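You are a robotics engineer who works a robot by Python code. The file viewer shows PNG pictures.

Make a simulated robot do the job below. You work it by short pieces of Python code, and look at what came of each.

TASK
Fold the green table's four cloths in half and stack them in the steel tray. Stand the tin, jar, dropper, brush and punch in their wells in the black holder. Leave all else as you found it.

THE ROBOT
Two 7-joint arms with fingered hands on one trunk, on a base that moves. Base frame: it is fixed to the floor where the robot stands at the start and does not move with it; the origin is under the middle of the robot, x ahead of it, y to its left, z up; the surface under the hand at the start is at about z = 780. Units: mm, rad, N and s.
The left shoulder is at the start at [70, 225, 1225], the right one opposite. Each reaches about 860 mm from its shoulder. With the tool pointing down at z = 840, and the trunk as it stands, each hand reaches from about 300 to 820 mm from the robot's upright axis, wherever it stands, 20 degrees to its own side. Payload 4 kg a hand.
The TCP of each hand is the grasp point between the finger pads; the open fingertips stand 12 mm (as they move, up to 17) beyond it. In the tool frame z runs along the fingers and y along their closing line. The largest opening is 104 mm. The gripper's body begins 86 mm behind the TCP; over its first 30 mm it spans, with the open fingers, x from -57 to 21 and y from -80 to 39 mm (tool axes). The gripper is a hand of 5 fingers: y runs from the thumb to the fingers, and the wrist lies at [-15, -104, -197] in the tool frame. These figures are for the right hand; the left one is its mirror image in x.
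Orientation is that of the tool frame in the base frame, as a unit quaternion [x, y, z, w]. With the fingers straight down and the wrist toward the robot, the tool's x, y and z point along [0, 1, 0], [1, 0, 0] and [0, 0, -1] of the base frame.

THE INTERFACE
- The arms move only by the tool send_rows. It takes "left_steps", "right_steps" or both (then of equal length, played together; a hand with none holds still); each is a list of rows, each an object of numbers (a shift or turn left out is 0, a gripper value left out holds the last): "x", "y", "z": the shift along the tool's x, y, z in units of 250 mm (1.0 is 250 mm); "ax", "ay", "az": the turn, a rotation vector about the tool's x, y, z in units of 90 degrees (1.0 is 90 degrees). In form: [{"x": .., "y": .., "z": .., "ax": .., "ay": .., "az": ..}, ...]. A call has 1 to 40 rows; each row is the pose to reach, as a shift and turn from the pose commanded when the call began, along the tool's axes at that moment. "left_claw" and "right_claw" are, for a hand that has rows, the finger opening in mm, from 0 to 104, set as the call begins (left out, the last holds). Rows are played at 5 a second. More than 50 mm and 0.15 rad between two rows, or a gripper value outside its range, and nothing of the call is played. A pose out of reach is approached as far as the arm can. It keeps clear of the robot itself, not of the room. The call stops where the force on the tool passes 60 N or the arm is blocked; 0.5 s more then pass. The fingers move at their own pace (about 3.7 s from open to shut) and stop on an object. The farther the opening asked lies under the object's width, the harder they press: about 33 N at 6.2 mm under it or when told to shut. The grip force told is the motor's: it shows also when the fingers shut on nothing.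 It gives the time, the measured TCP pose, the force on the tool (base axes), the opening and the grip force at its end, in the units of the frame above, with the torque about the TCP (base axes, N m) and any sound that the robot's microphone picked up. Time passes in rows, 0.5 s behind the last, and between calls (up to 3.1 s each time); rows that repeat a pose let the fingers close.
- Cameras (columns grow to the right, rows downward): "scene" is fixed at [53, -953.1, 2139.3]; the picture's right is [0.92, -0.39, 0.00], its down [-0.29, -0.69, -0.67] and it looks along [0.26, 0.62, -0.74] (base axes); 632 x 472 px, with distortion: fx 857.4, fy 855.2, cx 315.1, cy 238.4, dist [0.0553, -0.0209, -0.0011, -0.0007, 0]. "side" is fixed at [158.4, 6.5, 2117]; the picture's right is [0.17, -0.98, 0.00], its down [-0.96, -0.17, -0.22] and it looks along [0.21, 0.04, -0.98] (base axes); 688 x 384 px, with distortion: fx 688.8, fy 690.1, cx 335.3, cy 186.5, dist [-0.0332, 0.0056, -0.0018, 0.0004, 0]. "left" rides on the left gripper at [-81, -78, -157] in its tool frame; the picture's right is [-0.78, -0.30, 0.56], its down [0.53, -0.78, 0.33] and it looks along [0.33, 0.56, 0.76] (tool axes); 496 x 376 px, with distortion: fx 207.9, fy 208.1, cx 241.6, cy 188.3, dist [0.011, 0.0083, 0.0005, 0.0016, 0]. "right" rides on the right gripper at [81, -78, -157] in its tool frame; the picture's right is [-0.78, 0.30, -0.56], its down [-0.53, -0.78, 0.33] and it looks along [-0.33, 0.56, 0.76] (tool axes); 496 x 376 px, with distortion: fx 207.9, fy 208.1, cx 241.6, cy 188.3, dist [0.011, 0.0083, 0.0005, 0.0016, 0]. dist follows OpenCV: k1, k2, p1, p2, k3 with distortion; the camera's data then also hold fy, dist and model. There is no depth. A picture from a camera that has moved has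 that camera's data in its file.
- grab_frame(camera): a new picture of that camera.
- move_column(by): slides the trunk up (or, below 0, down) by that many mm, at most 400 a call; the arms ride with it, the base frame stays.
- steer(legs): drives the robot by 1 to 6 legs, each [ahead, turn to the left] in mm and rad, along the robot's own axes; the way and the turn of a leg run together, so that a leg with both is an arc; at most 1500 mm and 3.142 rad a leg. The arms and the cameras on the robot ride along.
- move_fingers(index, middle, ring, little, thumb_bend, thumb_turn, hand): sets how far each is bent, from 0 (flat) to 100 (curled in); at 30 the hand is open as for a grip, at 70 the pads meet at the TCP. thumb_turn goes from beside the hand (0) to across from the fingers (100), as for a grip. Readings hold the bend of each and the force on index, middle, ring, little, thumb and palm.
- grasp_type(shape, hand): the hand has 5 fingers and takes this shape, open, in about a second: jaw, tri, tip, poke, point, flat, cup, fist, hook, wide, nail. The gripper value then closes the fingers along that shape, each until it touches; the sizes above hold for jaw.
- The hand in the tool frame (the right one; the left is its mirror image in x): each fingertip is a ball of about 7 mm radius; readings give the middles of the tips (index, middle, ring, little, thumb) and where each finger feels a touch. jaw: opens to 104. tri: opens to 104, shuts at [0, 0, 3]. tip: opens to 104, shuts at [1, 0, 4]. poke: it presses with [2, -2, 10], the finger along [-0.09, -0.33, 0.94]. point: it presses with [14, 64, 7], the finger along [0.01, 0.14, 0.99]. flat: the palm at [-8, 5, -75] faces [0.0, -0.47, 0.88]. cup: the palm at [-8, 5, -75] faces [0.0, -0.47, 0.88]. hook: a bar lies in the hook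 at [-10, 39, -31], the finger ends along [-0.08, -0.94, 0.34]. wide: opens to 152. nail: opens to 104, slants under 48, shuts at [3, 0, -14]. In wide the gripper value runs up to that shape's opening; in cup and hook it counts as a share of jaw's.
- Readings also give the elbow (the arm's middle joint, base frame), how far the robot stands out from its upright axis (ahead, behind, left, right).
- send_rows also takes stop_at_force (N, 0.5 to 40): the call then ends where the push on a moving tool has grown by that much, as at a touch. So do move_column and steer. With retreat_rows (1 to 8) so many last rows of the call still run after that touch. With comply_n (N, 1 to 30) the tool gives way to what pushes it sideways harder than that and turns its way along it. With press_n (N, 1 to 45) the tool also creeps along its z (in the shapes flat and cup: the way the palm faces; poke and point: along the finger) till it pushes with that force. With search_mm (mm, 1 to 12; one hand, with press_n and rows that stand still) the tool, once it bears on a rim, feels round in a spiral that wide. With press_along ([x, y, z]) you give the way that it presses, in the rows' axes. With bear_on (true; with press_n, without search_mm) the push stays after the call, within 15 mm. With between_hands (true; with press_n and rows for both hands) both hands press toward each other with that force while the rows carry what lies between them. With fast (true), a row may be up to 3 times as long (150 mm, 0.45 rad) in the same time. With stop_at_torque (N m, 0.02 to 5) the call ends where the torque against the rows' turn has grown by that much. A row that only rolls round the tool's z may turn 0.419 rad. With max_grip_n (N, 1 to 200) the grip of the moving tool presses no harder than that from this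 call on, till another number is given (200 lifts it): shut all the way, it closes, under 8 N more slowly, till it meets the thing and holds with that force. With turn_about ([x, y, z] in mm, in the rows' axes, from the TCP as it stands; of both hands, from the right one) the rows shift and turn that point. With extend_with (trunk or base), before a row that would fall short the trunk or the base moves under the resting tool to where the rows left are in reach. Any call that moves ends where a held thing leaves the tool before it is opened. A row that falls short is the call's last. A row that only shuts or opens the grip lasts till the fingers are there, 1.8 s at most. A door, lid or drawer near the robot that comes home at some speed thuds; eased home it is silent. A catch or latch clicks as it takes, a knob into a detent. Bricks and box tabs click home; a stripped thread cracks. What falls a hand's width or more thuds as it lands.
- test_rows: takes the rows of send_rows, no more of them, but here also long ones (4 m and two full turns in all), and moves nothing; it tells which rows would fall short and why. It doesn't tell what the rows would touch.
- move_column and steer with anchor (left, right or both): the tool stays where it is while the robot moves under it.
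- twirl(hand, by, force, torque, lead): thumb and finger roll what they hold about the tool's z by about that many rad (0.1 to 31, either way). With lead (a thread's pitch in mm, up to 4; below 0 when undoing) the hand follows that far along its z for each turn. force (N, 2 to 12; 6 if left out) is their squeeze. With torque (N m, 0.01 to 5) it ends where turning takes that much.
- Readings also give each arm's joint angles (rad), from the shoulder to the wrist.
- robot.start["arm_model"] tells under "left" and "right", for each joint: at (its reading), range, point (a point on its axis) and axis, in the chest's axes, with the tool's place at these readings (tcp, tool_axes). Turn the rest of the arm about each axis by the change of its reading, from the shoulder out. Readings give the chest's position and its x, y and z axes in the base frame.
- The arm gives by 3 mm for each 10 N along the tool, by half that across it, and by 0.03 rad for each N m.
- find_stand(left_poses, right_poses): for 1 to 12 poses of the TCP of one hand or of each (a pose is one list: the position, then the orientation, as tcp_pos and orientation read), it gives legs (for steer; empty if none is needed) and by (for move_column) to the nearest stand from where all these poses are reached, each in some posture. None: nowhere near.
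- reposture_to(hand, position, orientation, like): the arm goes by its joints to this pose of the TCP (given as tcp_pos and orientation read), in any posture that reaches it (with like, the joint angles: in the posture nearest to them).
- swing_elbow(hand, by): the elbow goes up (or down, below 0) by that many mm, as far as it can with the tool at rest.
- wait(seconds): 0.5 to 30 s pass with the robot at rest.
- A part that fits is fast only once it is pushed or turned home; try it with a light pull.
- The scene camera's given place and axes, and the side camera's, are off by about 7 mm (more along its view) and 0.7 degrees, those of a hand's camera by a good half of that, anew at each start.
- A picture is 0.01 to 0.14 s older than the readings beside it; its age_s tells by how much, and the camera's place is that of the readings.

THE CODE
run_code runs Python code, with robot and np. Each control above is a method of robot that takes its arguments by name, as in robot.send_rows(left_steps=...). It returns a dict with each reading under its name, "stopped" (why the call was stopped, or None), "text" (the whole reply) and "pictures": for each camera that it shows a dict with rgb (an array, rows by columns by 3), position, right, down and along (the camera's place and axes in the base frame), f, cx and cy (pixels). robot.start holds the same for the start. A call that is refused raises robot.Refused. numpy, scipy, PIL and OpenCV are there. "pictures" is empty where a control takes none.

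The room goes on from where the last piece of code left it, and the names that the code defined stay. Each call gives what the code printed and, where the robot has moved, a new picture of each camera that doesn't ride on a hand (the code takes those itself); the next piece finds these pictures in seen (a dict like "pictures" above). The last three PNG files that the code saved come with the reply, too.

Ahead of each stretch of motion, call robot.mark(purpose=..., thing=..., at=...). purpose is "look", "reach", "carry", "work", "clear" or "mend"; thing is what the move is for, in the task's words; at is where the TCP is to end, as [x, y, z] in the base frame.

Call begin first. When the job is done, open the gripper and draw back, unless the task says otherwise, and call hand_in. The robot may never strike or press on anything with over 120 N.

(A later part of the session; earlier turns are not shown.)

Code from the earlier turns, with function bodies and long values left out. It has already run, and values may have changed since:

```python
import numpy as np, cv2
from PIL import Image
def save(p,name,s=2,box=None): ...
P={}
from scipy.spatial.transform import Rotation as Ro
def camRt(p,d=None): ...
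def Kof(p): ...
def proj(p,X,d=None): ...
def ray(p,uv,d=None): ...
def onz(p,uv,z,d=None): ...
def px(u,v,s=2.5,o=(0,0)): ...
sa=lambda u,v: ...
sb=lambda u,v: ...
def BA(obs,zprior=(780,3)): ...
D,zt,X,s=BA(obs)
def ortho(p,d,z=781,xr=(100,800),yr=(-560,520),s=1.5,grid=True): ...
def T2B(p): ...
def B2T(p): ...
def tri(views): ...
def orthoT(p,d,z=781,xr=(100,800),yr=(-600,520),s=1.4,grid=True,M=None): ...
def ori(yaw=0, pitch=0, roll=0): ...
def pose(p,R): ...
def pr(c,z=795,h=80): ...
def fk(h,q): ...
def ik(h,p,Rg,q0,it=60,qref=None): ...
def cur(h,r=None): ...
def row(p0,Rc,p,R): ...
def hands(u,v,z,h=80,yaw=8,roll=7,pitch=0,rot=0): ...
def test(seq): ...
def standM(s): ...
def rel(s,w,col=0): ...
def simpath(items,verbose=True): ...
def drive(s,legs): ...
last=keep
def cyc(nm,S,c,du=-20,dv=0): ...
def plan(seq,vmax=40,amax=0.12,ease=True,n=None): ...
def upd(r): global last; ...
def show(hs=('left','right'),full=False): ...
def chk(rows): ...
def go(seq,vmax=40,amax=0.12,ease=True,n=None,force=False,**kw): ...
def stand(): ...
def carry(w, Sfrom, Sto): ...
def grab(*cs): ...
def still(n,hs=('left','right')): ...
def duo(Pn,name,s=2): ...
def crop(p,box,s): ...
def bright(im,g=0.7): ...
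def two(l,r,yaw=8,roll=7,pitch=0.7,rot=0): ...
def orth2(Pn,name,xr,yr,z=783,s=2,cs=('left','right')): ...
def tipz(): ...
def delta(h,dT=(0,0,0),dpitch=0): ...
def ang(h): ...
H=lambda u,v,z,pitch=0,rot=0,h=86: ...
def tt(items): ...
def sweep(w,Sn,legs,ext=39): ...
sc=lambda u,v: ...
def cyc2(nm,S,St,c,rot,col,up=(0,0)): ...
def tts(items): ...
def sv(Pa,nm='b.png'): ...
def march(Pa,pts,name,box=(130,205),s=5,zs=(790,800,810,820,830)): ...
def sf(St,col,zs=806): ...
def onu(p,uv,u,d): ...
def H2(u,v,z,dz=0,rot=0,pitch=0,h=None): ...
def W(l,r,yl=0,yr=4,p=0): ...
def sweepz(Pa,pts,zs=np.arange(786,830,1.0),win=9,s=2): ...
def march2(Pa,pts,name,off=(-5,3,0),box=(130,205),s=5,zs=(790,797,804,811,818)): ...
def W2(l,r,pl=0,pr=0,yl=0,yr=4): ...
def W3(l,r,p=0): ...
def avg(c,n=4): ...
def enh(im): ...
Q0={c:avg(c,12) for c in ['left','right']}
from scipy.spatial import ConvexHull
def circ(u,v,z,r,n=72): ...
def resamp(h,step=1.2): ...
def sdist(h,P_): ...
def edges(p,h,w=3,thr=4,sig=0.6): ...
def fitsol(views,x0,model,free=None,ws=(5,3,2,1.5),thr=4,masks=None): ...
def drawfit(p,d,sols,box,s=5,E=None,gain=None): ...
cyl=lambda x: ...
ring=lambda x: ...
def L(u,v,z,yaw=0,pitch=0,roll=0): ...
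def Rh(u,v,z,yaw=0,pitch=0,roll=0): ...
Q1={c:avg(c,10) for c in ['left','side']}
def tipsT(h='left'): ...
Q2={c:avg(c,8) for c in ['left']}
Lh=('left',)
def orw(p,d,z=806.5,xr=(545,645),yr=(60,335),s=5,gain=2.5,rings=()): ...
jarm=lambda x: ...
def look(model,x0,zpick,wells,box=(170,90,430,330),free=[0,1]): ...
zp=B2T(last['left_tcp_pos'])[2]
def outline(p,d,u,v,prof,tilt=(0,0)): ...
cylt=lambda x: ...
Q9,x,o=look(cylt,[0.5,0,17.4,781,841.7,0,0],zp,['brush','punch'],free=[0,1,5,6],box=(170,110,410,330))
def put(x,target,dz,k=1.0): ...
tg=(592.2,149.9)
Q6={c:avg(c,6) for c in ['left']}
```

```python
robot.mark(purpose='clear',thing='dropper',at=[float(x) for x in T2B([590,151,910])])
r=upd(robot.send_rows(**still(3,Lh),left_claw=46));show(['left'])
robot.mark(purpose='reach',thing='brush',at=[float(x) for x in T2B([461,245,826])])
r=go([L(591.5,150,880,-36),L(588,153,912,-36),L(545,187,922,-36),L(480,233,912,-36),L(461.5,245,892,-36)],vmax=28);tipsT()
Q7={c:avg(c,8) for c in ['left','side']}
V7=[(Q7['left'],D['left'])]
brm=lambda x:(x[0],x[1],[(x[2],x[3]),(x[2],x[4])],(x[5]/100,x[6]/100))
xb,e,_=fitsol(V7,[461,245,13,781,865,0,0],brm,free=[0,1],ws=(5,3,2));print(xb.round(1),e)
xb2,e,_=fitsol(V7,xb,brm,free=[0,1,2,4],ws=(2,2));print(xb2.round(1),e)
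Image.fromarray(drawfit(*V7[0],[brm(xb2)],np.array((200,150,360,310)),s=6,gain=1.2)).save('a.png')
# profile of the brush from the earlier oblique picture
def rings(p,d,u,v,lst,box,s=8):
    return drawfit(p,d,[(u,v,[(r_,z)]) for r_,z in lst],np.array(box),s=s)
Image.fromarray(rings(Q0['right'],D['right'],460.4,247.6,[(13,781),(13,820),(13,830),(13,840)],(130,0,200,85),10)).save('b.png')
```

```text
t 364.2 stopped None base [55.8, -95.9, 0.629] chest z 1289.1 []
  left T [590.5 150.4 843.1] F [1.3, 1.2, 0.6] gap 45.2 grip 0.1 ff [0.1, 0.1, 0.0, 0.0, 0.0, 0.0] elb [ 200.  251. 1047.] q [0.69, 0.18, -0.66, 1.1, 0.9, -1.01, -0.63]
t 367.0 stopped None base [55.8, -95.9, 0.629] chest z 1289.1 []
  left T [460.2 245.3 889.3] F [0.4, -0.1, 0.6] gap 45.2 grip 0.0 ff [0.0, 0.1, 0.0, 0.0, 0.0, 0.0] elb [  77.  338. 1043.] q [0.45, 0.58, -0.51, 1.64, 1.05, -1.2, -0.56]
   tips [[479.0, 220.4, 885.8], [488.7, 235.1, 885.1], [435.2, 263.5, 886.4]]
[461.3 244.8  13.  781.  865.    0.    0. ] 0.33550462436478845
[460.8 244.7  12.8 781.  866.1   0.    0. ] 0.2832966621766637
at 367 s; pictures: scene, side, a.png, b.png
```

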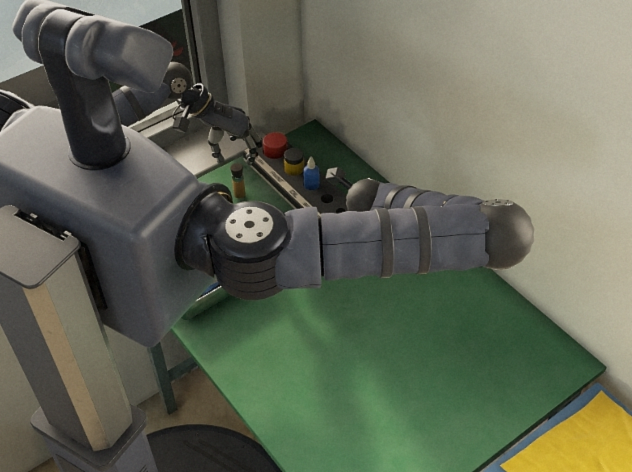

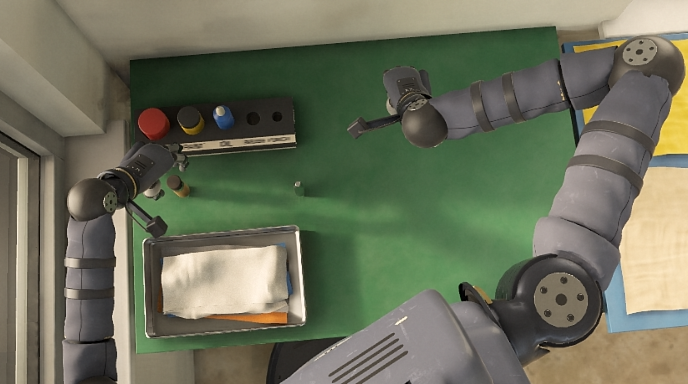

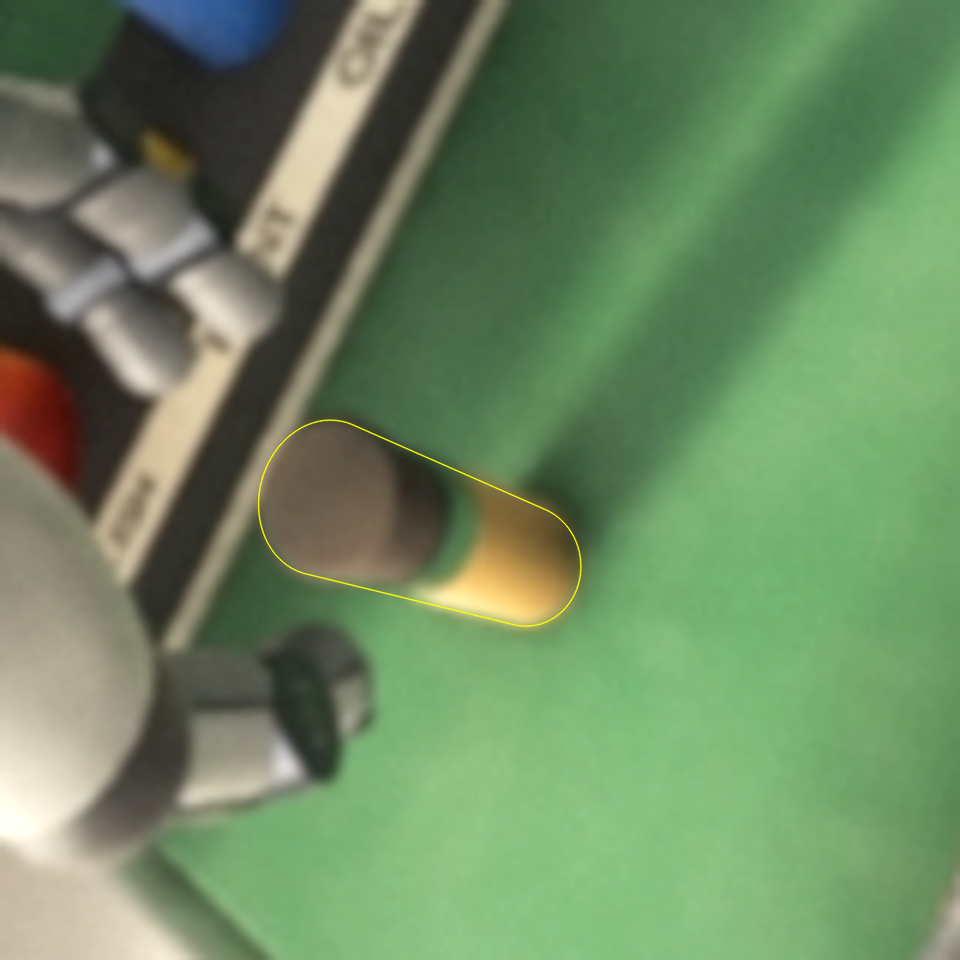

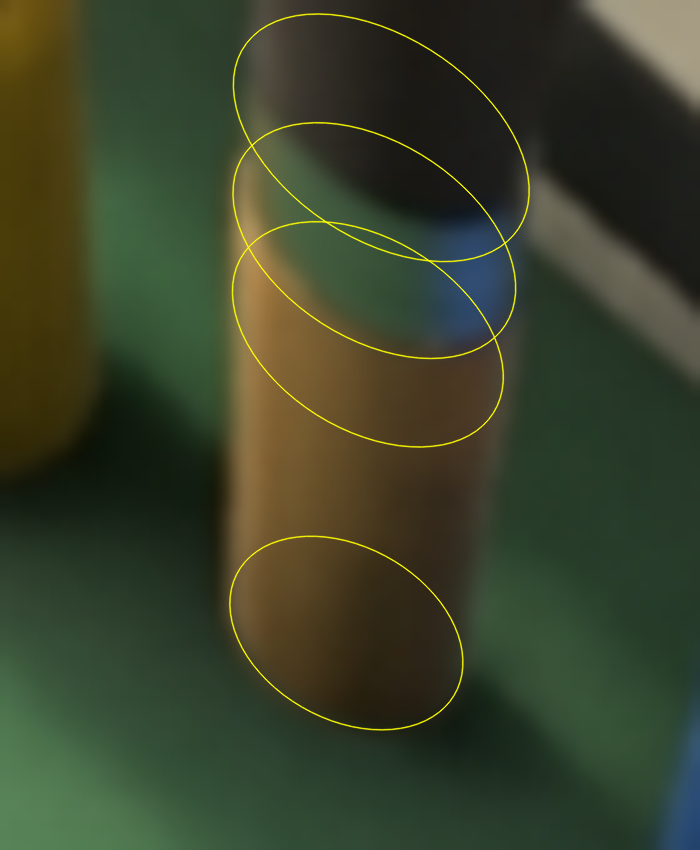

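```python
r=go([L(459.3,245.6,865,-36),L(459.3,245.6,828,-36)],vmax=20,left_claw=42);tipsT()
r=upd(robot.send_rows(**still(7,Lh),left_claw=14,max_grip_n=9));show(['left'],full=True);tipsT()
zp=B2T(last['left_tcp_pos'])[2]
Q8,x,o=look(cylt,[2.3,-0.8,12.9,781,865.5,0,0],zp,[],box=(170,140,350,300),free=[0,1,5,6])
```

```text
t 368.4 stopped None base [55.8, -95.9, 0.629] chest z 1289.1 []
  left T [459.4 245.4 828.1] F [0.0, 0.5, -0.4] gap 42.6 grip 0.2 ff [0.0, 0.0, 0.0, 0.0, 0.1, 0.1] elb [  72.  322. 1030.] q [0.4, 0.54, -0.54, 1.51, 1.03, -1.08, -0.67]
   tips [[476.5, 221.7, 824.2], [488.1, 236.0, 824.0], [436.8, 262.1, 824.6]]
t 370.5 stopped None base [55.8, -95.9, 0.629] chest z 1289.1 []
  left T [459.5 245.3 828.3] F [0.3, 0.5, 0.9] gap 22.4 grip 9.4 ff [3.8, 3.7, 0.1, 0.0, 6.8, 0.0] elb [  72.  322. 1030.] q [0.4, 0.54, -0.54, 1.51, 1.03, -1.08, -0.66]
    tips [[-8.0, 18.0, 3.3], [9.4, 17.1, 4.2], [25.7, -5.1, -64.8], [37.4, -5.8, -70.1], [0.4, -16.9, 1.8]]
   tips [[469.3, 228.3, 825.0], [478.8, 242.9, 824.1], [446.0, 255.6, 826.5]]
item [460.3 244.2  12.9 781.  865.5   0.7   1. ] 0.29 offset [ 0.8 -1.1]
at 371 s; pictures: scene, side, a.png
```

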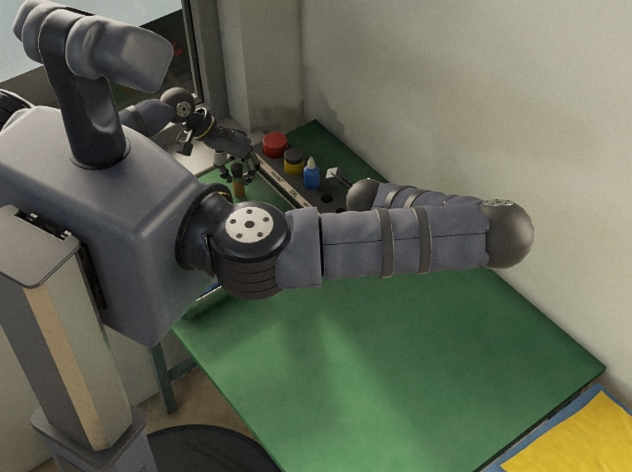

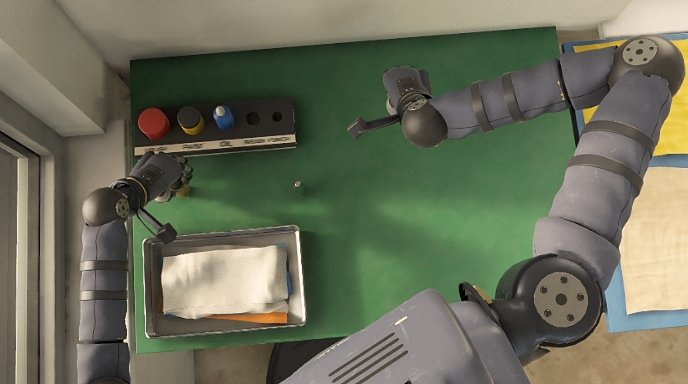

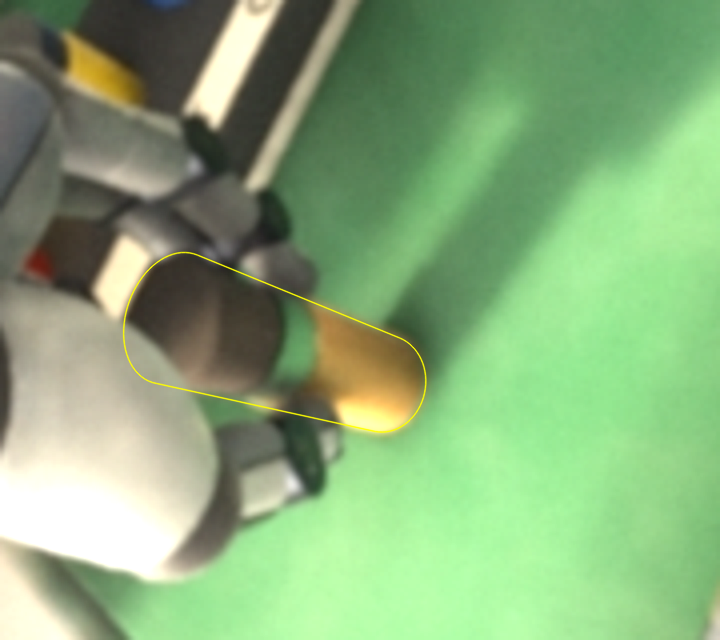

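```python
robot.mark(purpose='carry',thing='brush',at=[float(x) for x in T2B([591.5,94.7,836])])
r=go([L(462,240,852,-36),L(482,190,872,-36),L(522,118,878,-36),L(570,94,876,-36),L(591.2,94.8,860.5,-36)],vmax=28);show(['left'],full=True)
brm=lambda x:(x[0],x[1],[(x[2],x[3]),(x[2],x[3]+50),(x[2]-0.5,x[4])],(x[5]/100,x[6]/100))
Q9,x,o=look(brm,[0.8,-1.1,13.1,781,866,0.7,1],zp,['punch'],free=[0,1,5,6],box=(170,120,380,320))
Image.fromarray(orw(Q9,D['left'],xr=(545,645),yr=(10,165),s=8,rings=[(592.6,93.6,14),(592.8,44.8,10.3)])).save('b.png')
```

```text
t 373.4 stopped None base [55.8, -95.9, 0.629] chest z 1289.1 []
  left T [591.4  95.  860.4] F [1.2, -0.2, -0.9] gap 22.1 grip 6.3 ff [3.4, 3.2, 0.0, 0.0, 6.1, 0.0] elb [ 211.  229. 1046.] q [0.7, 0.11, -0.72, 1.17, 0.78, -1.08, -0.46]
t 373.4 stopped None base [55.8, -95.9, 0.629] chest z 1289.1 []
  left T [591.4  95.  860.4] F [1.2, -0.2, -0.9] gap 22.1 grip 6.3 ff [3.4, 3.2, 0.0, 0.0, 6.1, 0.0] elb [ 211.  229. 1046.] q [0.7, 0.11, -0.72, 1.17, 0.78, -1.08, -0.46]
    tips [[-9.1, 17.2, 3.7], [8.5, 16.5, 3.2], [25.4, -3.6, -65.1], [37.4, -5.8, -70.1], [0.4, -16.9, 1.8]]
item [592.   93.6  13.1 813.1 898.1   0.2  -0.1] 0.25 offset [ 0.7 -1.4]
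  well punch [592.2  45.2  10.2 806.5] 0.04 46
at 373 s; pictures: scene, side, a.png, b.png
```

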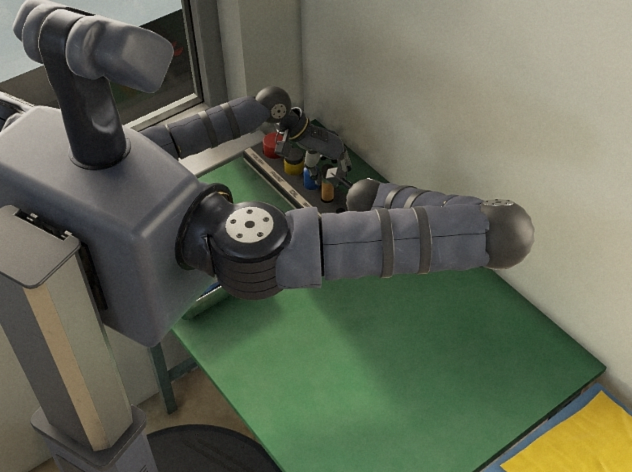

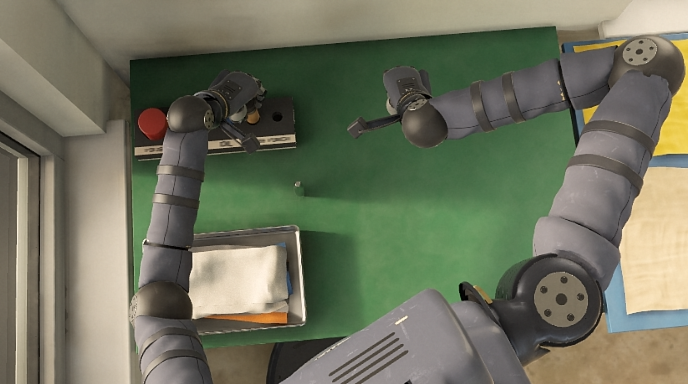

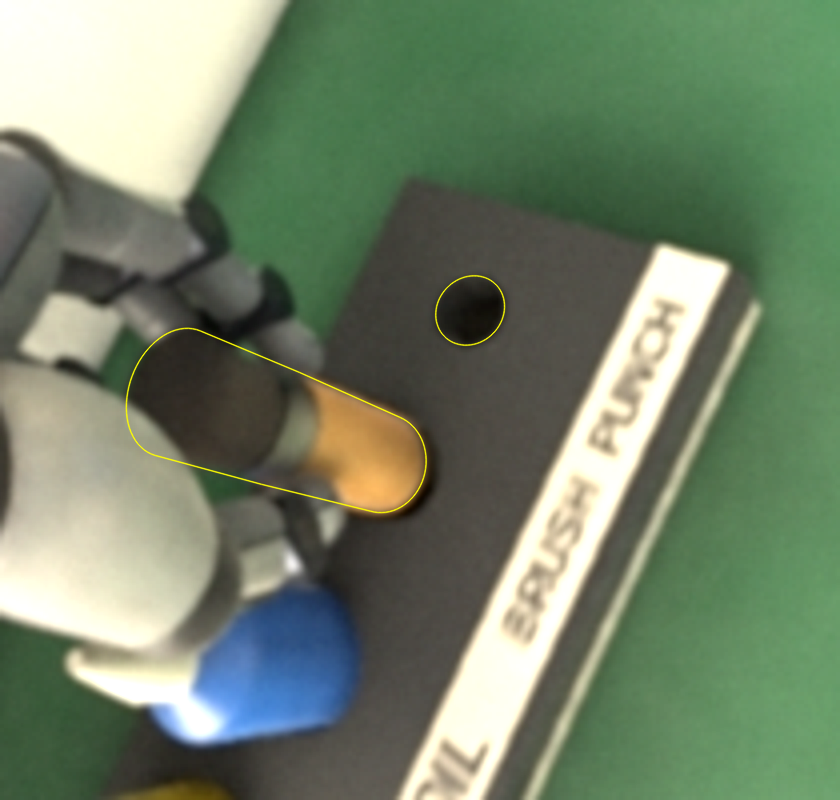

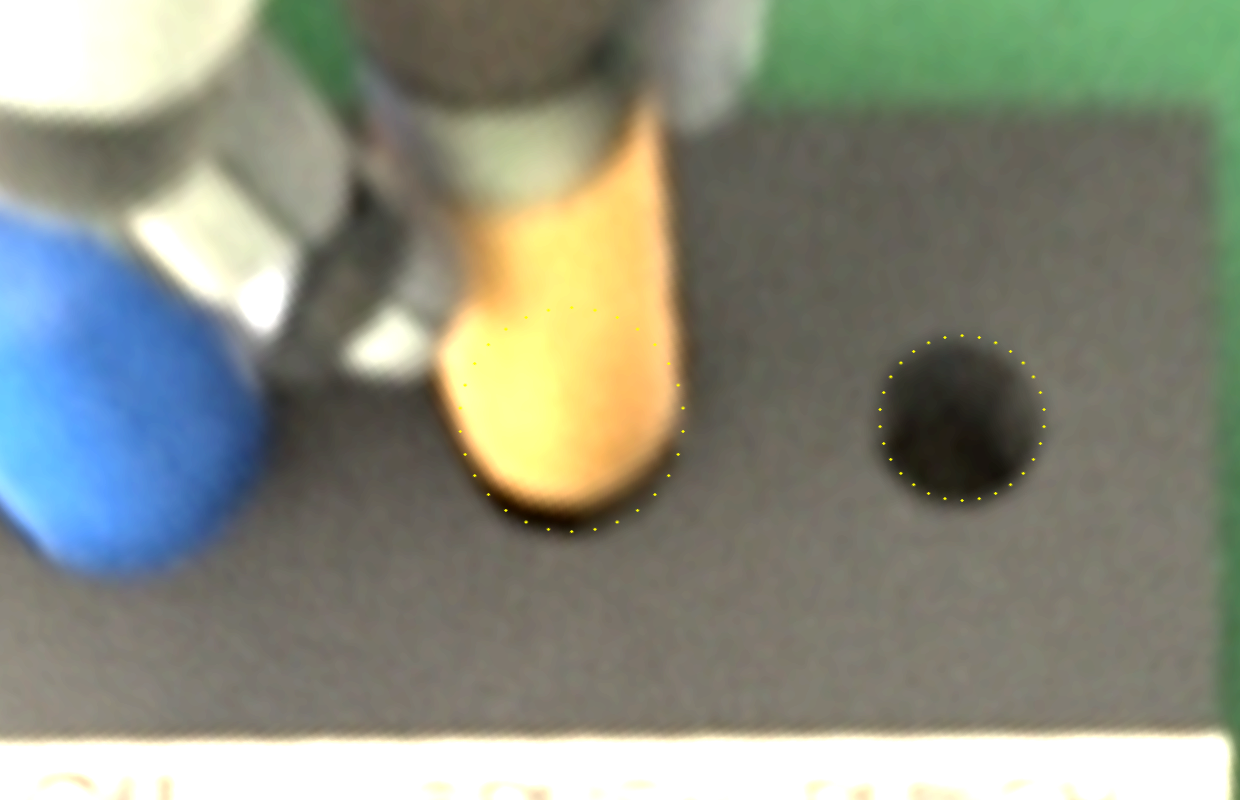

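```python
tg=(592.0,94.0)
r=go([put(x,tg,-3.5,0),put(x,tg,786-x[3],0)],n=7,ease=False,stop_at_force=6);show(['left'],full=True)
Q6={c:avg(c,6) for c in ['left']}
save(Q6['left'],'a.png',4,(170,130,400,330))
# punch profile from earlier pictures
pm=lambda x:(x[0],x[1],[(x[2],x[3]),(x[2],x[4])],(0,0))
ims=[]
for Qx in [Q2['left'],Q1['left']]:
    c=proj(Qx,T2B([443,13.5,815]),D['left'])[0].astype(int)
    box=np.array((c[0]-45,c[1]-50,c[0]+45,c[1]+50))
    ims.append(drawfit(Qx,D['left'],[(443,13.5,[(r_,z)]) for r_,z in [(9,781),(9,820),(9,832),(5.5,849)]],box,s=8))
Image.fromarray(np.hstack(ims)).save('b.png')
```

```text
t 375.3 stopped None base [55.8, -95.9, 0.629] chest z 1289.1 []
  left T [591.5  95.7 835.1] F [-0.5, 0.5, 3.9] gap 22.4 grip 9.3 ff [3.5, 2.9, 0.0, 0.1, 5.1, 0.0] elb [ 210.  223. 1043.] q [0.68, 0.1, -0.72, 1.09, 0.79, -1.01, -0.51]
t 375.3 stopped None base [55.8, -95.9, 0.629] chest z 1289.1 []
  left T [591.5  95.7 835.1] F [-0.5, 0.5, 3.9] gap 22.4 grip 9.3 ff [3.5, 2.9, 0.0, 0.1, 5.1, 0.0] elb [ 210.  223. 1043.] q [0.68, 0.1, -0.72, 1.09, 0.79, -1.01, -0.51]
    tips [[-9.1, 17.2, 3.7], [8.5, 16.5, 3.2], [25.4, -3.6, -65.1], [37.4, -5.8, -70.1], [0.0, -17.0, 3.0]]
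at 375 s; pictures: scene, side, a.png, b.png
```

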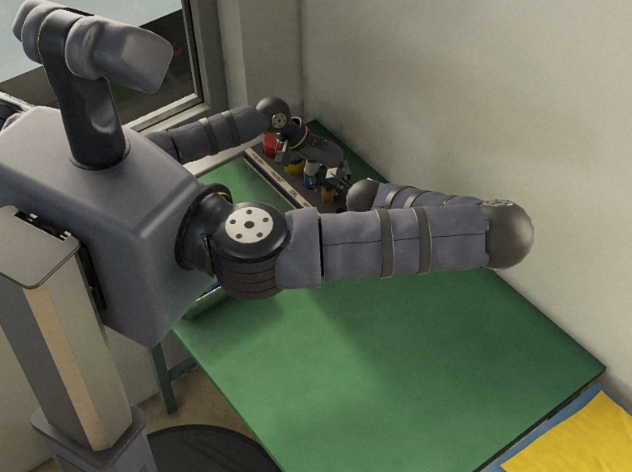

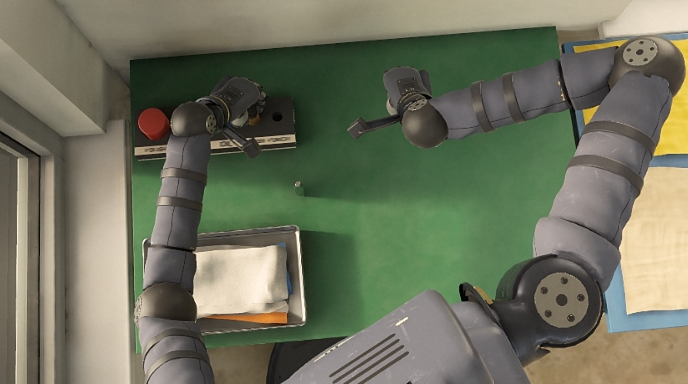

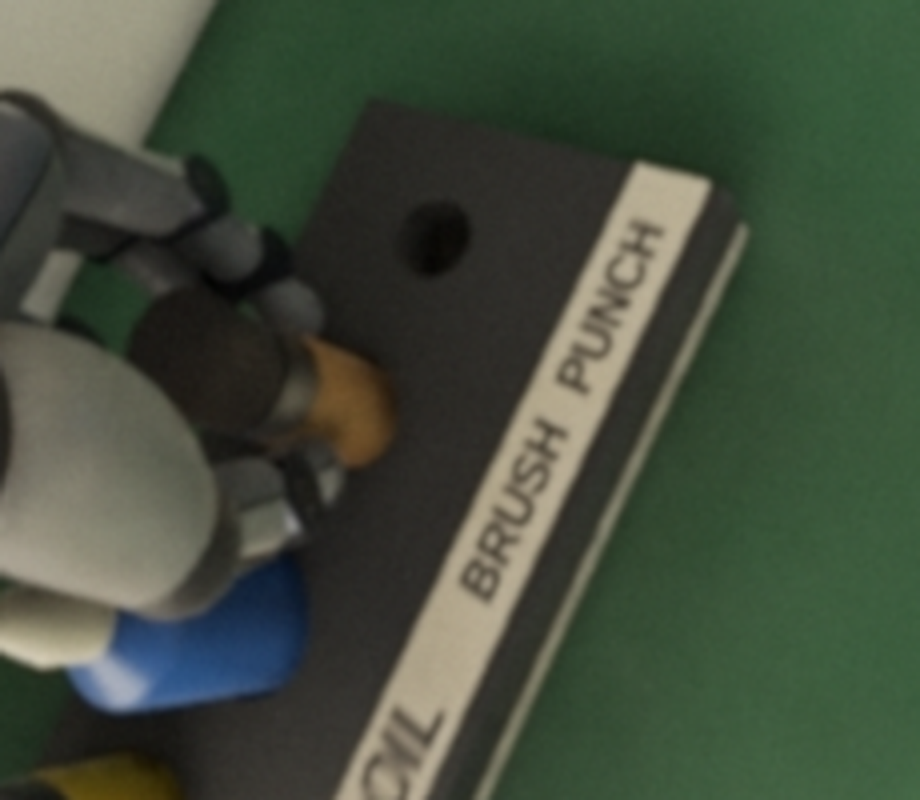

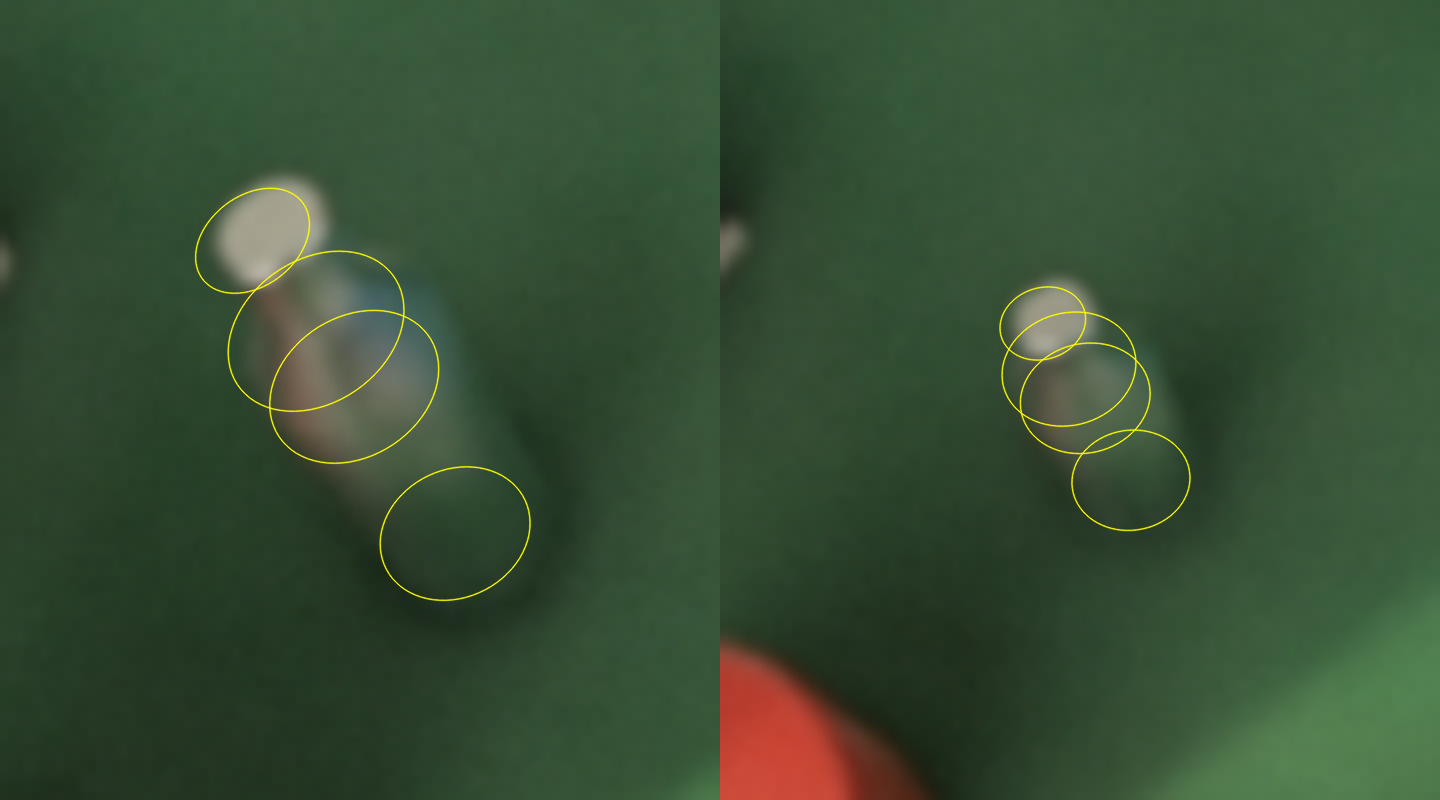

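```python
robot.mark(purpose='clear',thing='brush',at=[float(x) for x in T2B([591,95,898])])
r=upd(robot.send_rows(**still(3,Lh),left_claw=40));show(['left'])
robot.mark(purpose='reach',thing='punch',at=[float(x) for x in T2B([441,12,824])])
r=go([L(591.5,95.3,872,-36),L(588,93,899,-36),L(545,68,908,-37.5),L(465,24,898,-40),L(441.5,12,876,-41)],vmax=28);tipsT()
Q7={c:avg(c,10) for c in ['left','side','scene']}
V7=[(Q7['left'],D['left'])]
xt,e,_=fitsol(V7,[442.5,11.2,5.3,849],ring,free=[0,1,2],ws=(4,3,2));print(xt.round(1),e)
xt2,e,_=fitsol(V7+[(Q2['left'],D['left']),(Q1['left'],D['left'])],xt,ring,free=[0,1,2,3],ws=(3,2,2));print(xt2.round(1),e)
ims=[]
for Qx in [Q7['left'],Q2['left'],Q9]:
    c=proj(Qx,T2B([443,13.5,815]),D['left'])[0].astype(int);print(c)
    if not(35<c[0]<460 and 50<c[1]<326): continue
    box=np.array((c[0]-35,c[1]-50,c[0]+35,c[1]+50))
    ims.append(drawfit(Qx,D['left'],[(xt2[0],xt2[1],[(r_,z)]) for r_,z in [(9,781),(9,828),(5.3,xt2[3])]],box,s=7,gain=1.5))
Image.fromarray(np.hstack(ims)).save('a.png')
c=proj(P['scene'],T2B([443,13.5,815]),D['scene'])[0].astype(int);box=np.array((c[0]-20,c[1]-22,c[0]+20,c[1]+22))
Image.fromarray(np.hstack([crop(P['scene'],box,14),drawfit(P['scene'],D['scene'],[(444.4,13.2,[(r_,z)]) for r_,z in [(9,781),(9,828),(5.3,849)]],box,s=14)])).save('b.png')
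```

```text
t 377.1 stopped None base [55.8, -95.9, 0.629] chest z 1289.1 []
  left T [591.3  95.9 833.3] F [0.3, -0.5, 0.8] gap 39.9 grip 0.1 ff [0.0, 0.0, 0.0, 0.0, 0.1, 0.1] elb [ 210.  222. 1042.] q [0.68, 0.1, -0.72, 1.09, 0.79, -1.01, -0.51]
t 379.9 stopped None base [55.8, -95.9, 0.629] chest z 1288.9 []
  left T [441.4  11.7 876.2] F [0.9, -0.4, -0.7] gap 39.9 grip 0.1 ff [0.0, 0.0, 0.0, 0.0, 0.0, 0.0] elb [ 116.  254. 1002.] q [0.42, 0.3, -0.88, 1.84, 0.6, -1.21, -0.12]
   tips [[456.4, -12.7, 872.6], [467.2, 0.8, 872.4], [420.4, 30.7, 872.5]]
[441.9  12.1   5.5 849. ] 0.20383492534573375
[442.1  12.    5.3 848.8] 0.2368700508255624
[269 239]
[307 152]
[510 229]
at 380 s; pictures: scene, side, a.png, b.png
```

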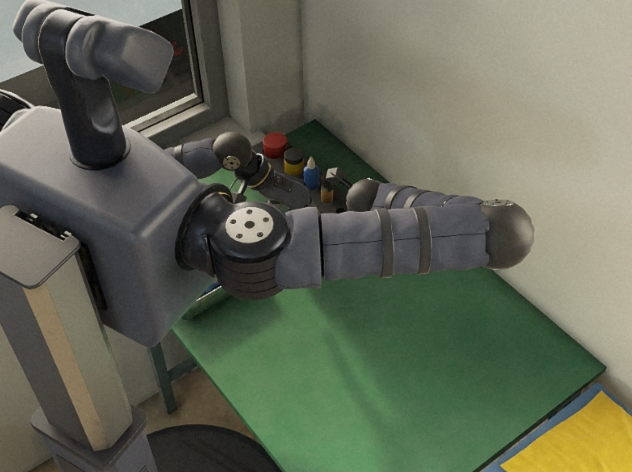

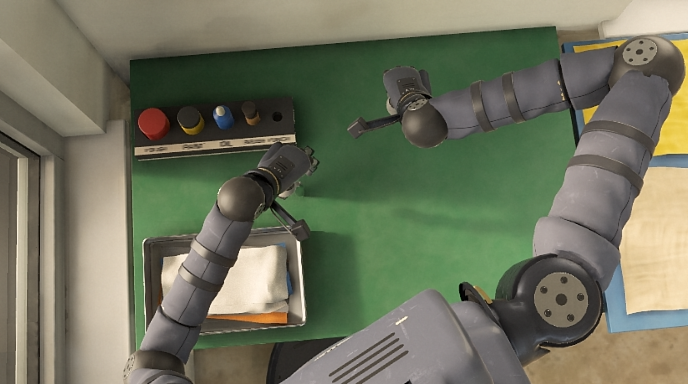

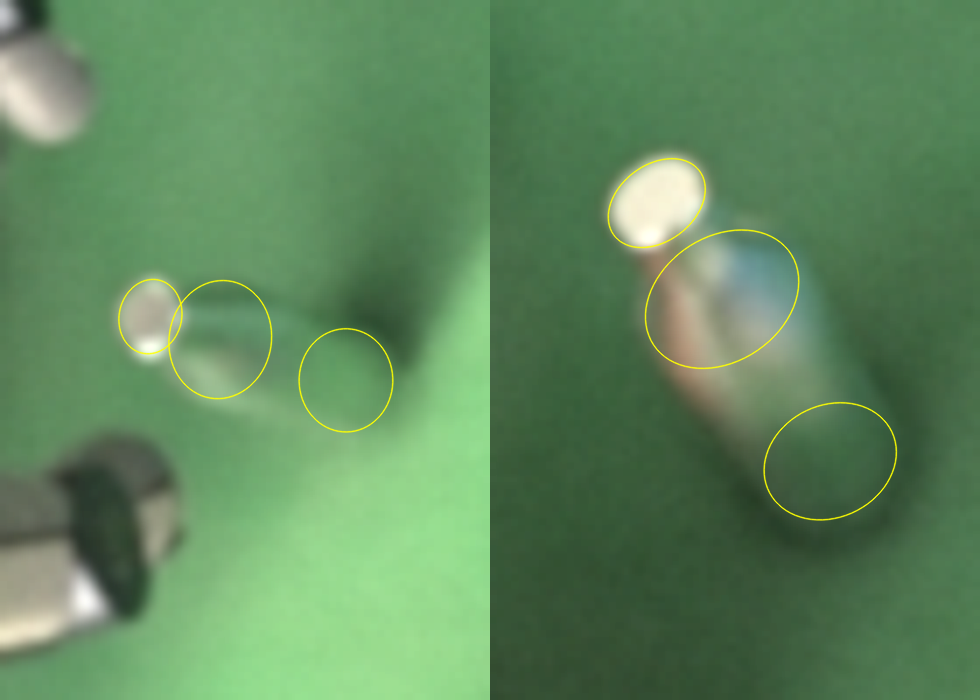

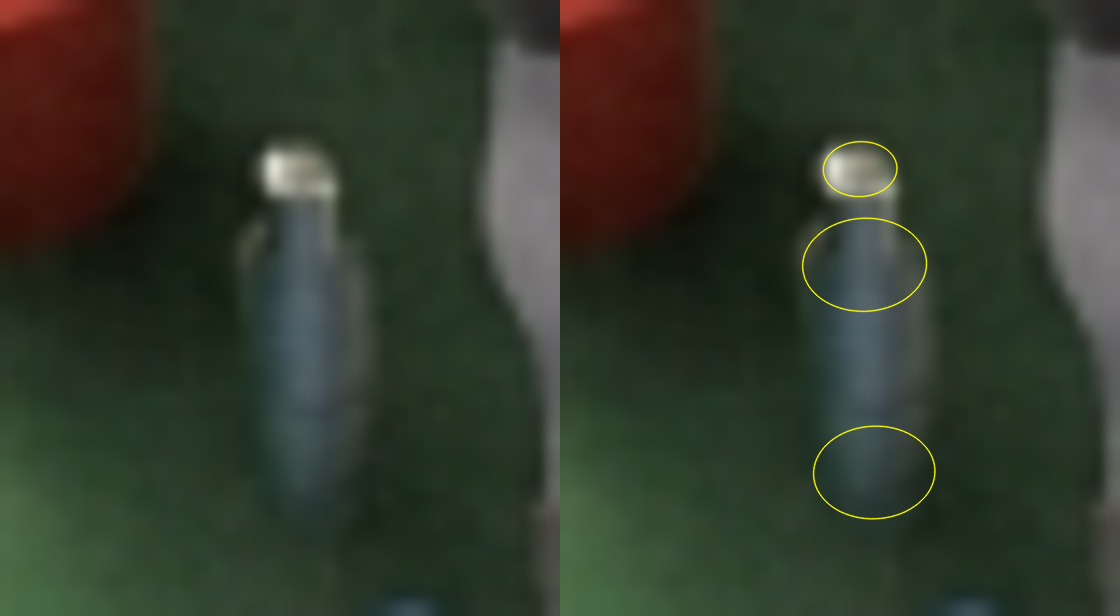

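```python
r=go([L(441.1,13.1,856,-41),L(441.1,13.1,823.5,-41)],vmax=18,left_claw=35);tipsT()
r=upd(robot.send_rows(**still(6,Lh),left_claw=6,max_grip_n=12));show(['left'],full=True);tipsT()
zp=B2T(last['left_tcp_pos'])[2]
Q8=avg('left',10);V8=[(Q8,D['left'])]
xt,e,_=fitsol(V8,[442,12,5.3,848.8],ring,free=[0,1],ws=(4,3,2));print(xt.round(1),e)
Image.fromarray(drawfit(Q8,D['left'],[(442,12,[(r_,z)]) for r_,z in [(9.3,781),(9.3,828),(5.3,848.8)]],np.array((180,170,320,280)),s=7,gain=1.2)).save('a.png')
```

```text
t 381.4 stopped None base [55.8, -95.9, 0.629] chest z 1288.9 []
  left T [440.8  12.7 823.3] F [0.5, 0.1, 0.8] gap 36.3 grip 0.1 ff [0.1, 0.0, 0.1, 0.0, 0.1, 0.0] elb [105. 247. 995.] q [0.38, 0.29, -0.91, 1.7, 0.59, -1.08, -0.18]
   tips [[453.7, -10.0, 819.7], [464.8, 3.0, 819.0], [421.5, 29.8, 820.5]]
t 383.3 stopped None base [55.8, -95.9, 0.629] chest z 1288.9 []
  left T [441.   12.8 823.4] F [0.2, 0.9, 0.8] gap 12.9 grip 12.4 ff [6.6, 4.6, 0.0, 0.1, 9.5, 0.0] elb [105. 247. 995.] q [0.38, 0.29, -0.91, 1.7, 0.59, -1.08, -0.18]
    tips [[-8.8, 13.2, 3.7], [8.2, 9.7, 3.4], [24.5, -6.8, -63.8], [36.7, -5.9, -68.5], [0.1, -14.9, 3.0]]
   tips [[445.1, -2.5, 819.7], [453.6, 12.7, 819.9], [429.8, 22.7, 820.4]]
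[443.   10.9   5.3 848.8] 0.23240486614642802
at 383 s; pictures: scene, side, a.png
```

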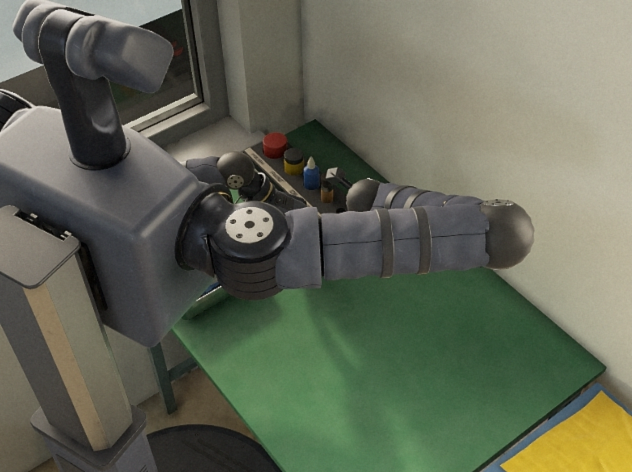

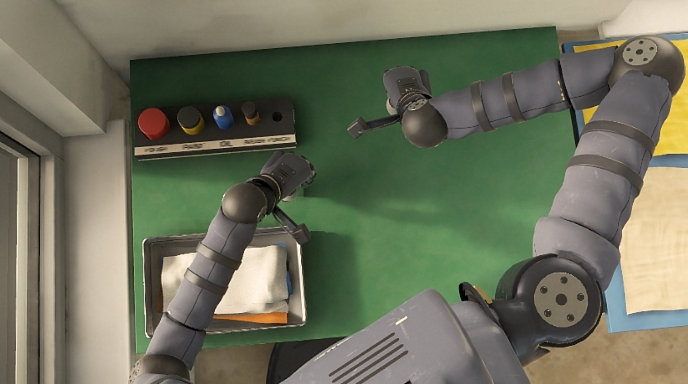

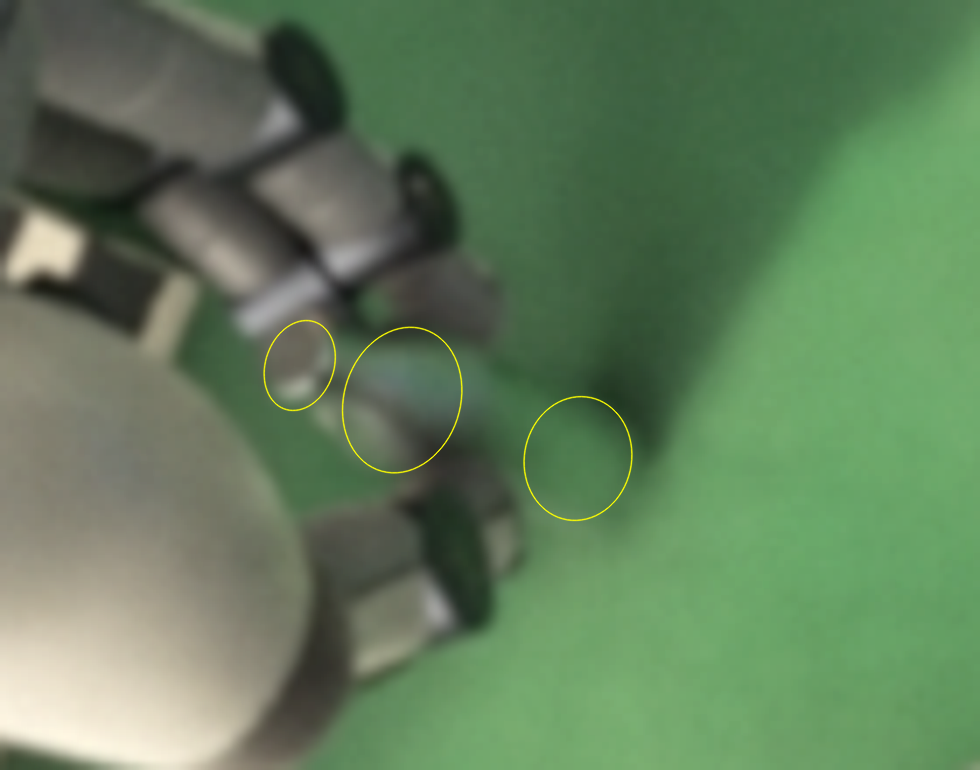

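```python
robot.mark(purpose='carry',thing='punch',at=[float(x) for x in T2B([591,46,831])])
r=go([L(443,13,846,-41),L(480,18,868,-41),L(555,34,872,-41),L(591,46,857,-41)],vmax=26);show(['left'],full=True)
Q9={c:avg(c,14) for c in ['left','right','side','scene']}
p=B2T(last['left_tcp_pos']);dz=p[2]-zp
b=(p[0]+1,p[1]-0.8)
xt,e,_=fitsol([(Q9['left'],D['left'])],[p[0]+2,p[1]-1.9,5.3,848.8+dz],ring,free=[0,1],ws=(3,2));print(xt.round(1),e,b)
box=np.array((190,170,330,280))
a=drawfit(Q9['left'],D['left'],[(*b,[(9.3,781+dz)]),(xt[0],xt[1],[(5.3,xt[3])]),(592.2,45.2,[(10.2,806.5)])],box,s=6,gain=2)
Image.fromarray(np.hstack([a,np.clip(crop(Q9['left'],box,6)*2.0,0,255).astype(np.uint8)])).save('a.png')
save(Q9['right'],'b.png',2.5)
```

```text
t 385.8 stopped None base [55.8, -95.9, 0.629] chest z 1288.9 []
  left T [591.1  46.8 856.1] F [1.2, 0.2, -1.4] gap 12.2 grip 12.5 ff [6.5, 4.6, 0.0, 0.0, 9.1, 0.0] elb [ 226.  216. 1053.] q [0.74, 0.06, -0.83, 1.12, 0.83, -1.04, -0.46]
t 385.8 stopped None base [55.8, -95.9, 0.629] chest z 1288.9 []
  left T [591.1  46.8 856.1] F [1.2, 0.2, -1.4] gap 12.2 grip 12.5 ff [6.5, 4.6, 0.0, 0.0, 9.1, 0.0] elb [ 226.  216. 1053.] q [0.74, 0.06, -0.83, 1.12, 0.83, -1.04, -0.46]
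    tips [[-8.8, 13.2, 3.7], [8.2, 9.7, 3.4], [25.6, -4.9, -66.1], [37.8, -4.9, -70.7], [0.1, -14.9, 3.0]]
[594.2  45.4   5.3 881.5] 0.5766344348273367 (np.float64(592.1311791605993), np.float64(46.011419805423195))
at 386 s; pictures: scene, side, a.png, b.png
```

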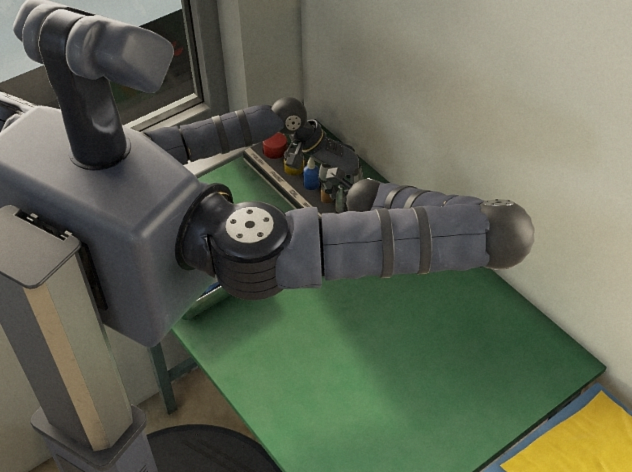

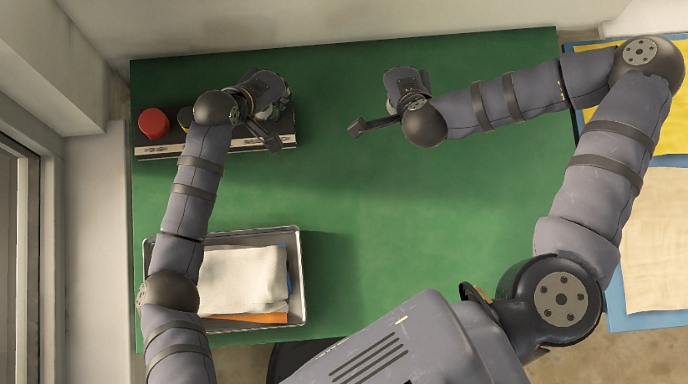

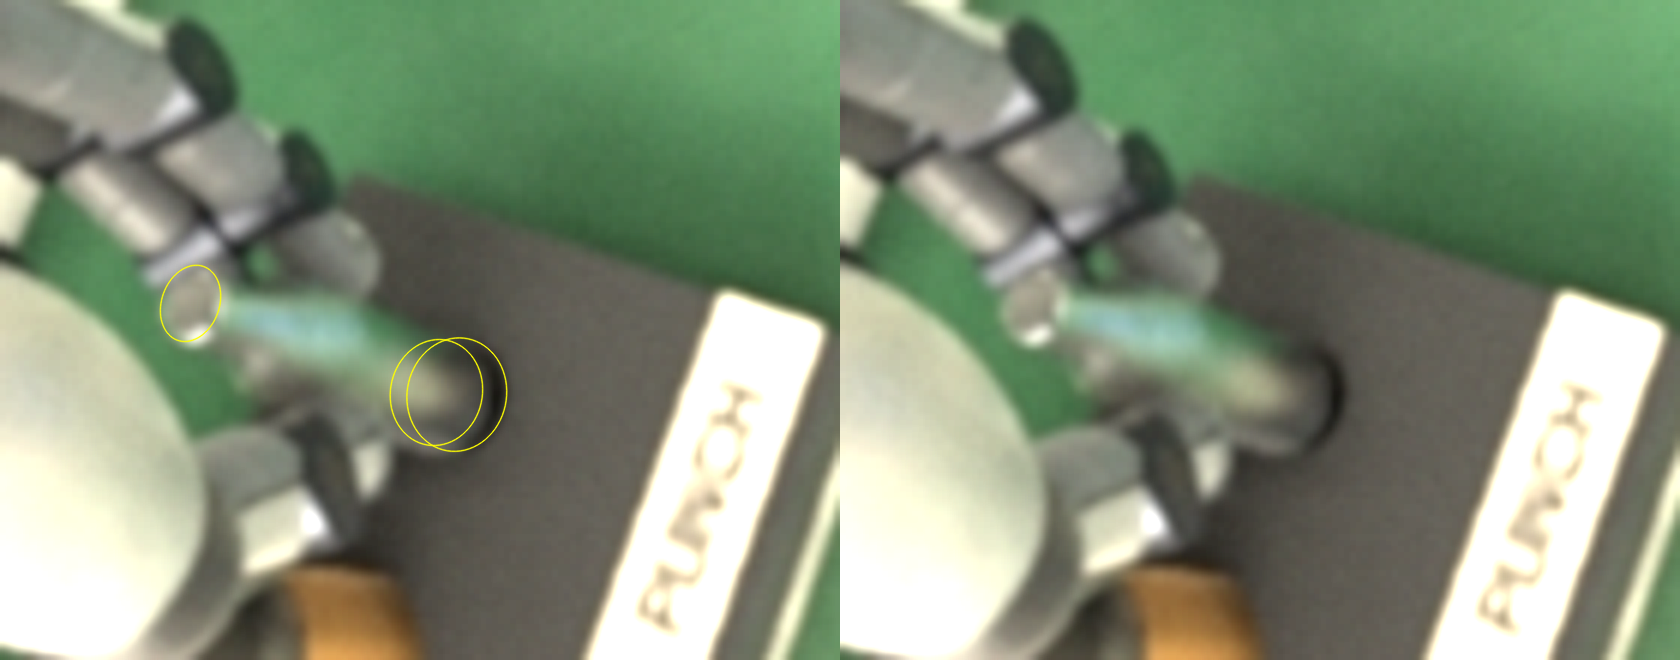

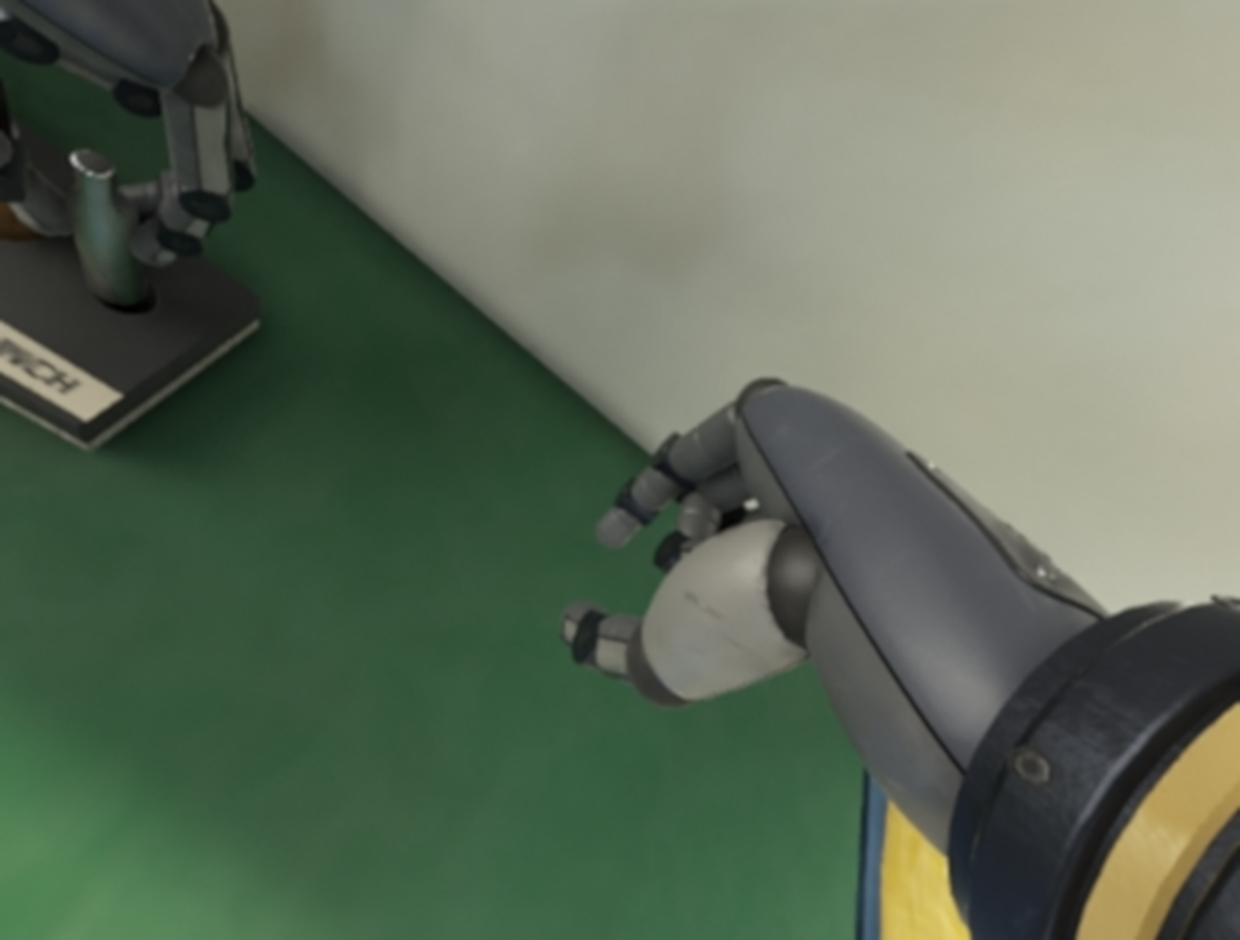

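```python
zb=781+dz
ims=[orw(Q9['left'],D['left'],z=zb,xr=(572,615),yr=(23,68),s=14,gain=3.5,rings=[(*b,9.3)]),orw(Q9['left'],D['left'],z=806.5,xr=(572,615),yr=(23,68),s=14,gain=3.5,rings=[(592.2,45.2,10.2)])]
ims2=[orw(Q9['right'],D['right'],z=zb,xr=(572,615),yr=(23,68),s=14,gain=3.5,rings=[(*b,9.3)]),orw(Q9['right'],D['right'],z=806.5,xr=(572,615),yr=(23,68),s=14,gain=3.5,rings=[(592.2,45.2,10.2)])]
Image.fromarray(np.vstack([np.hstack(ims),np.hstack(ims2)])).save('a.png')
```

```text
at 386 s; pictures: a.png
```

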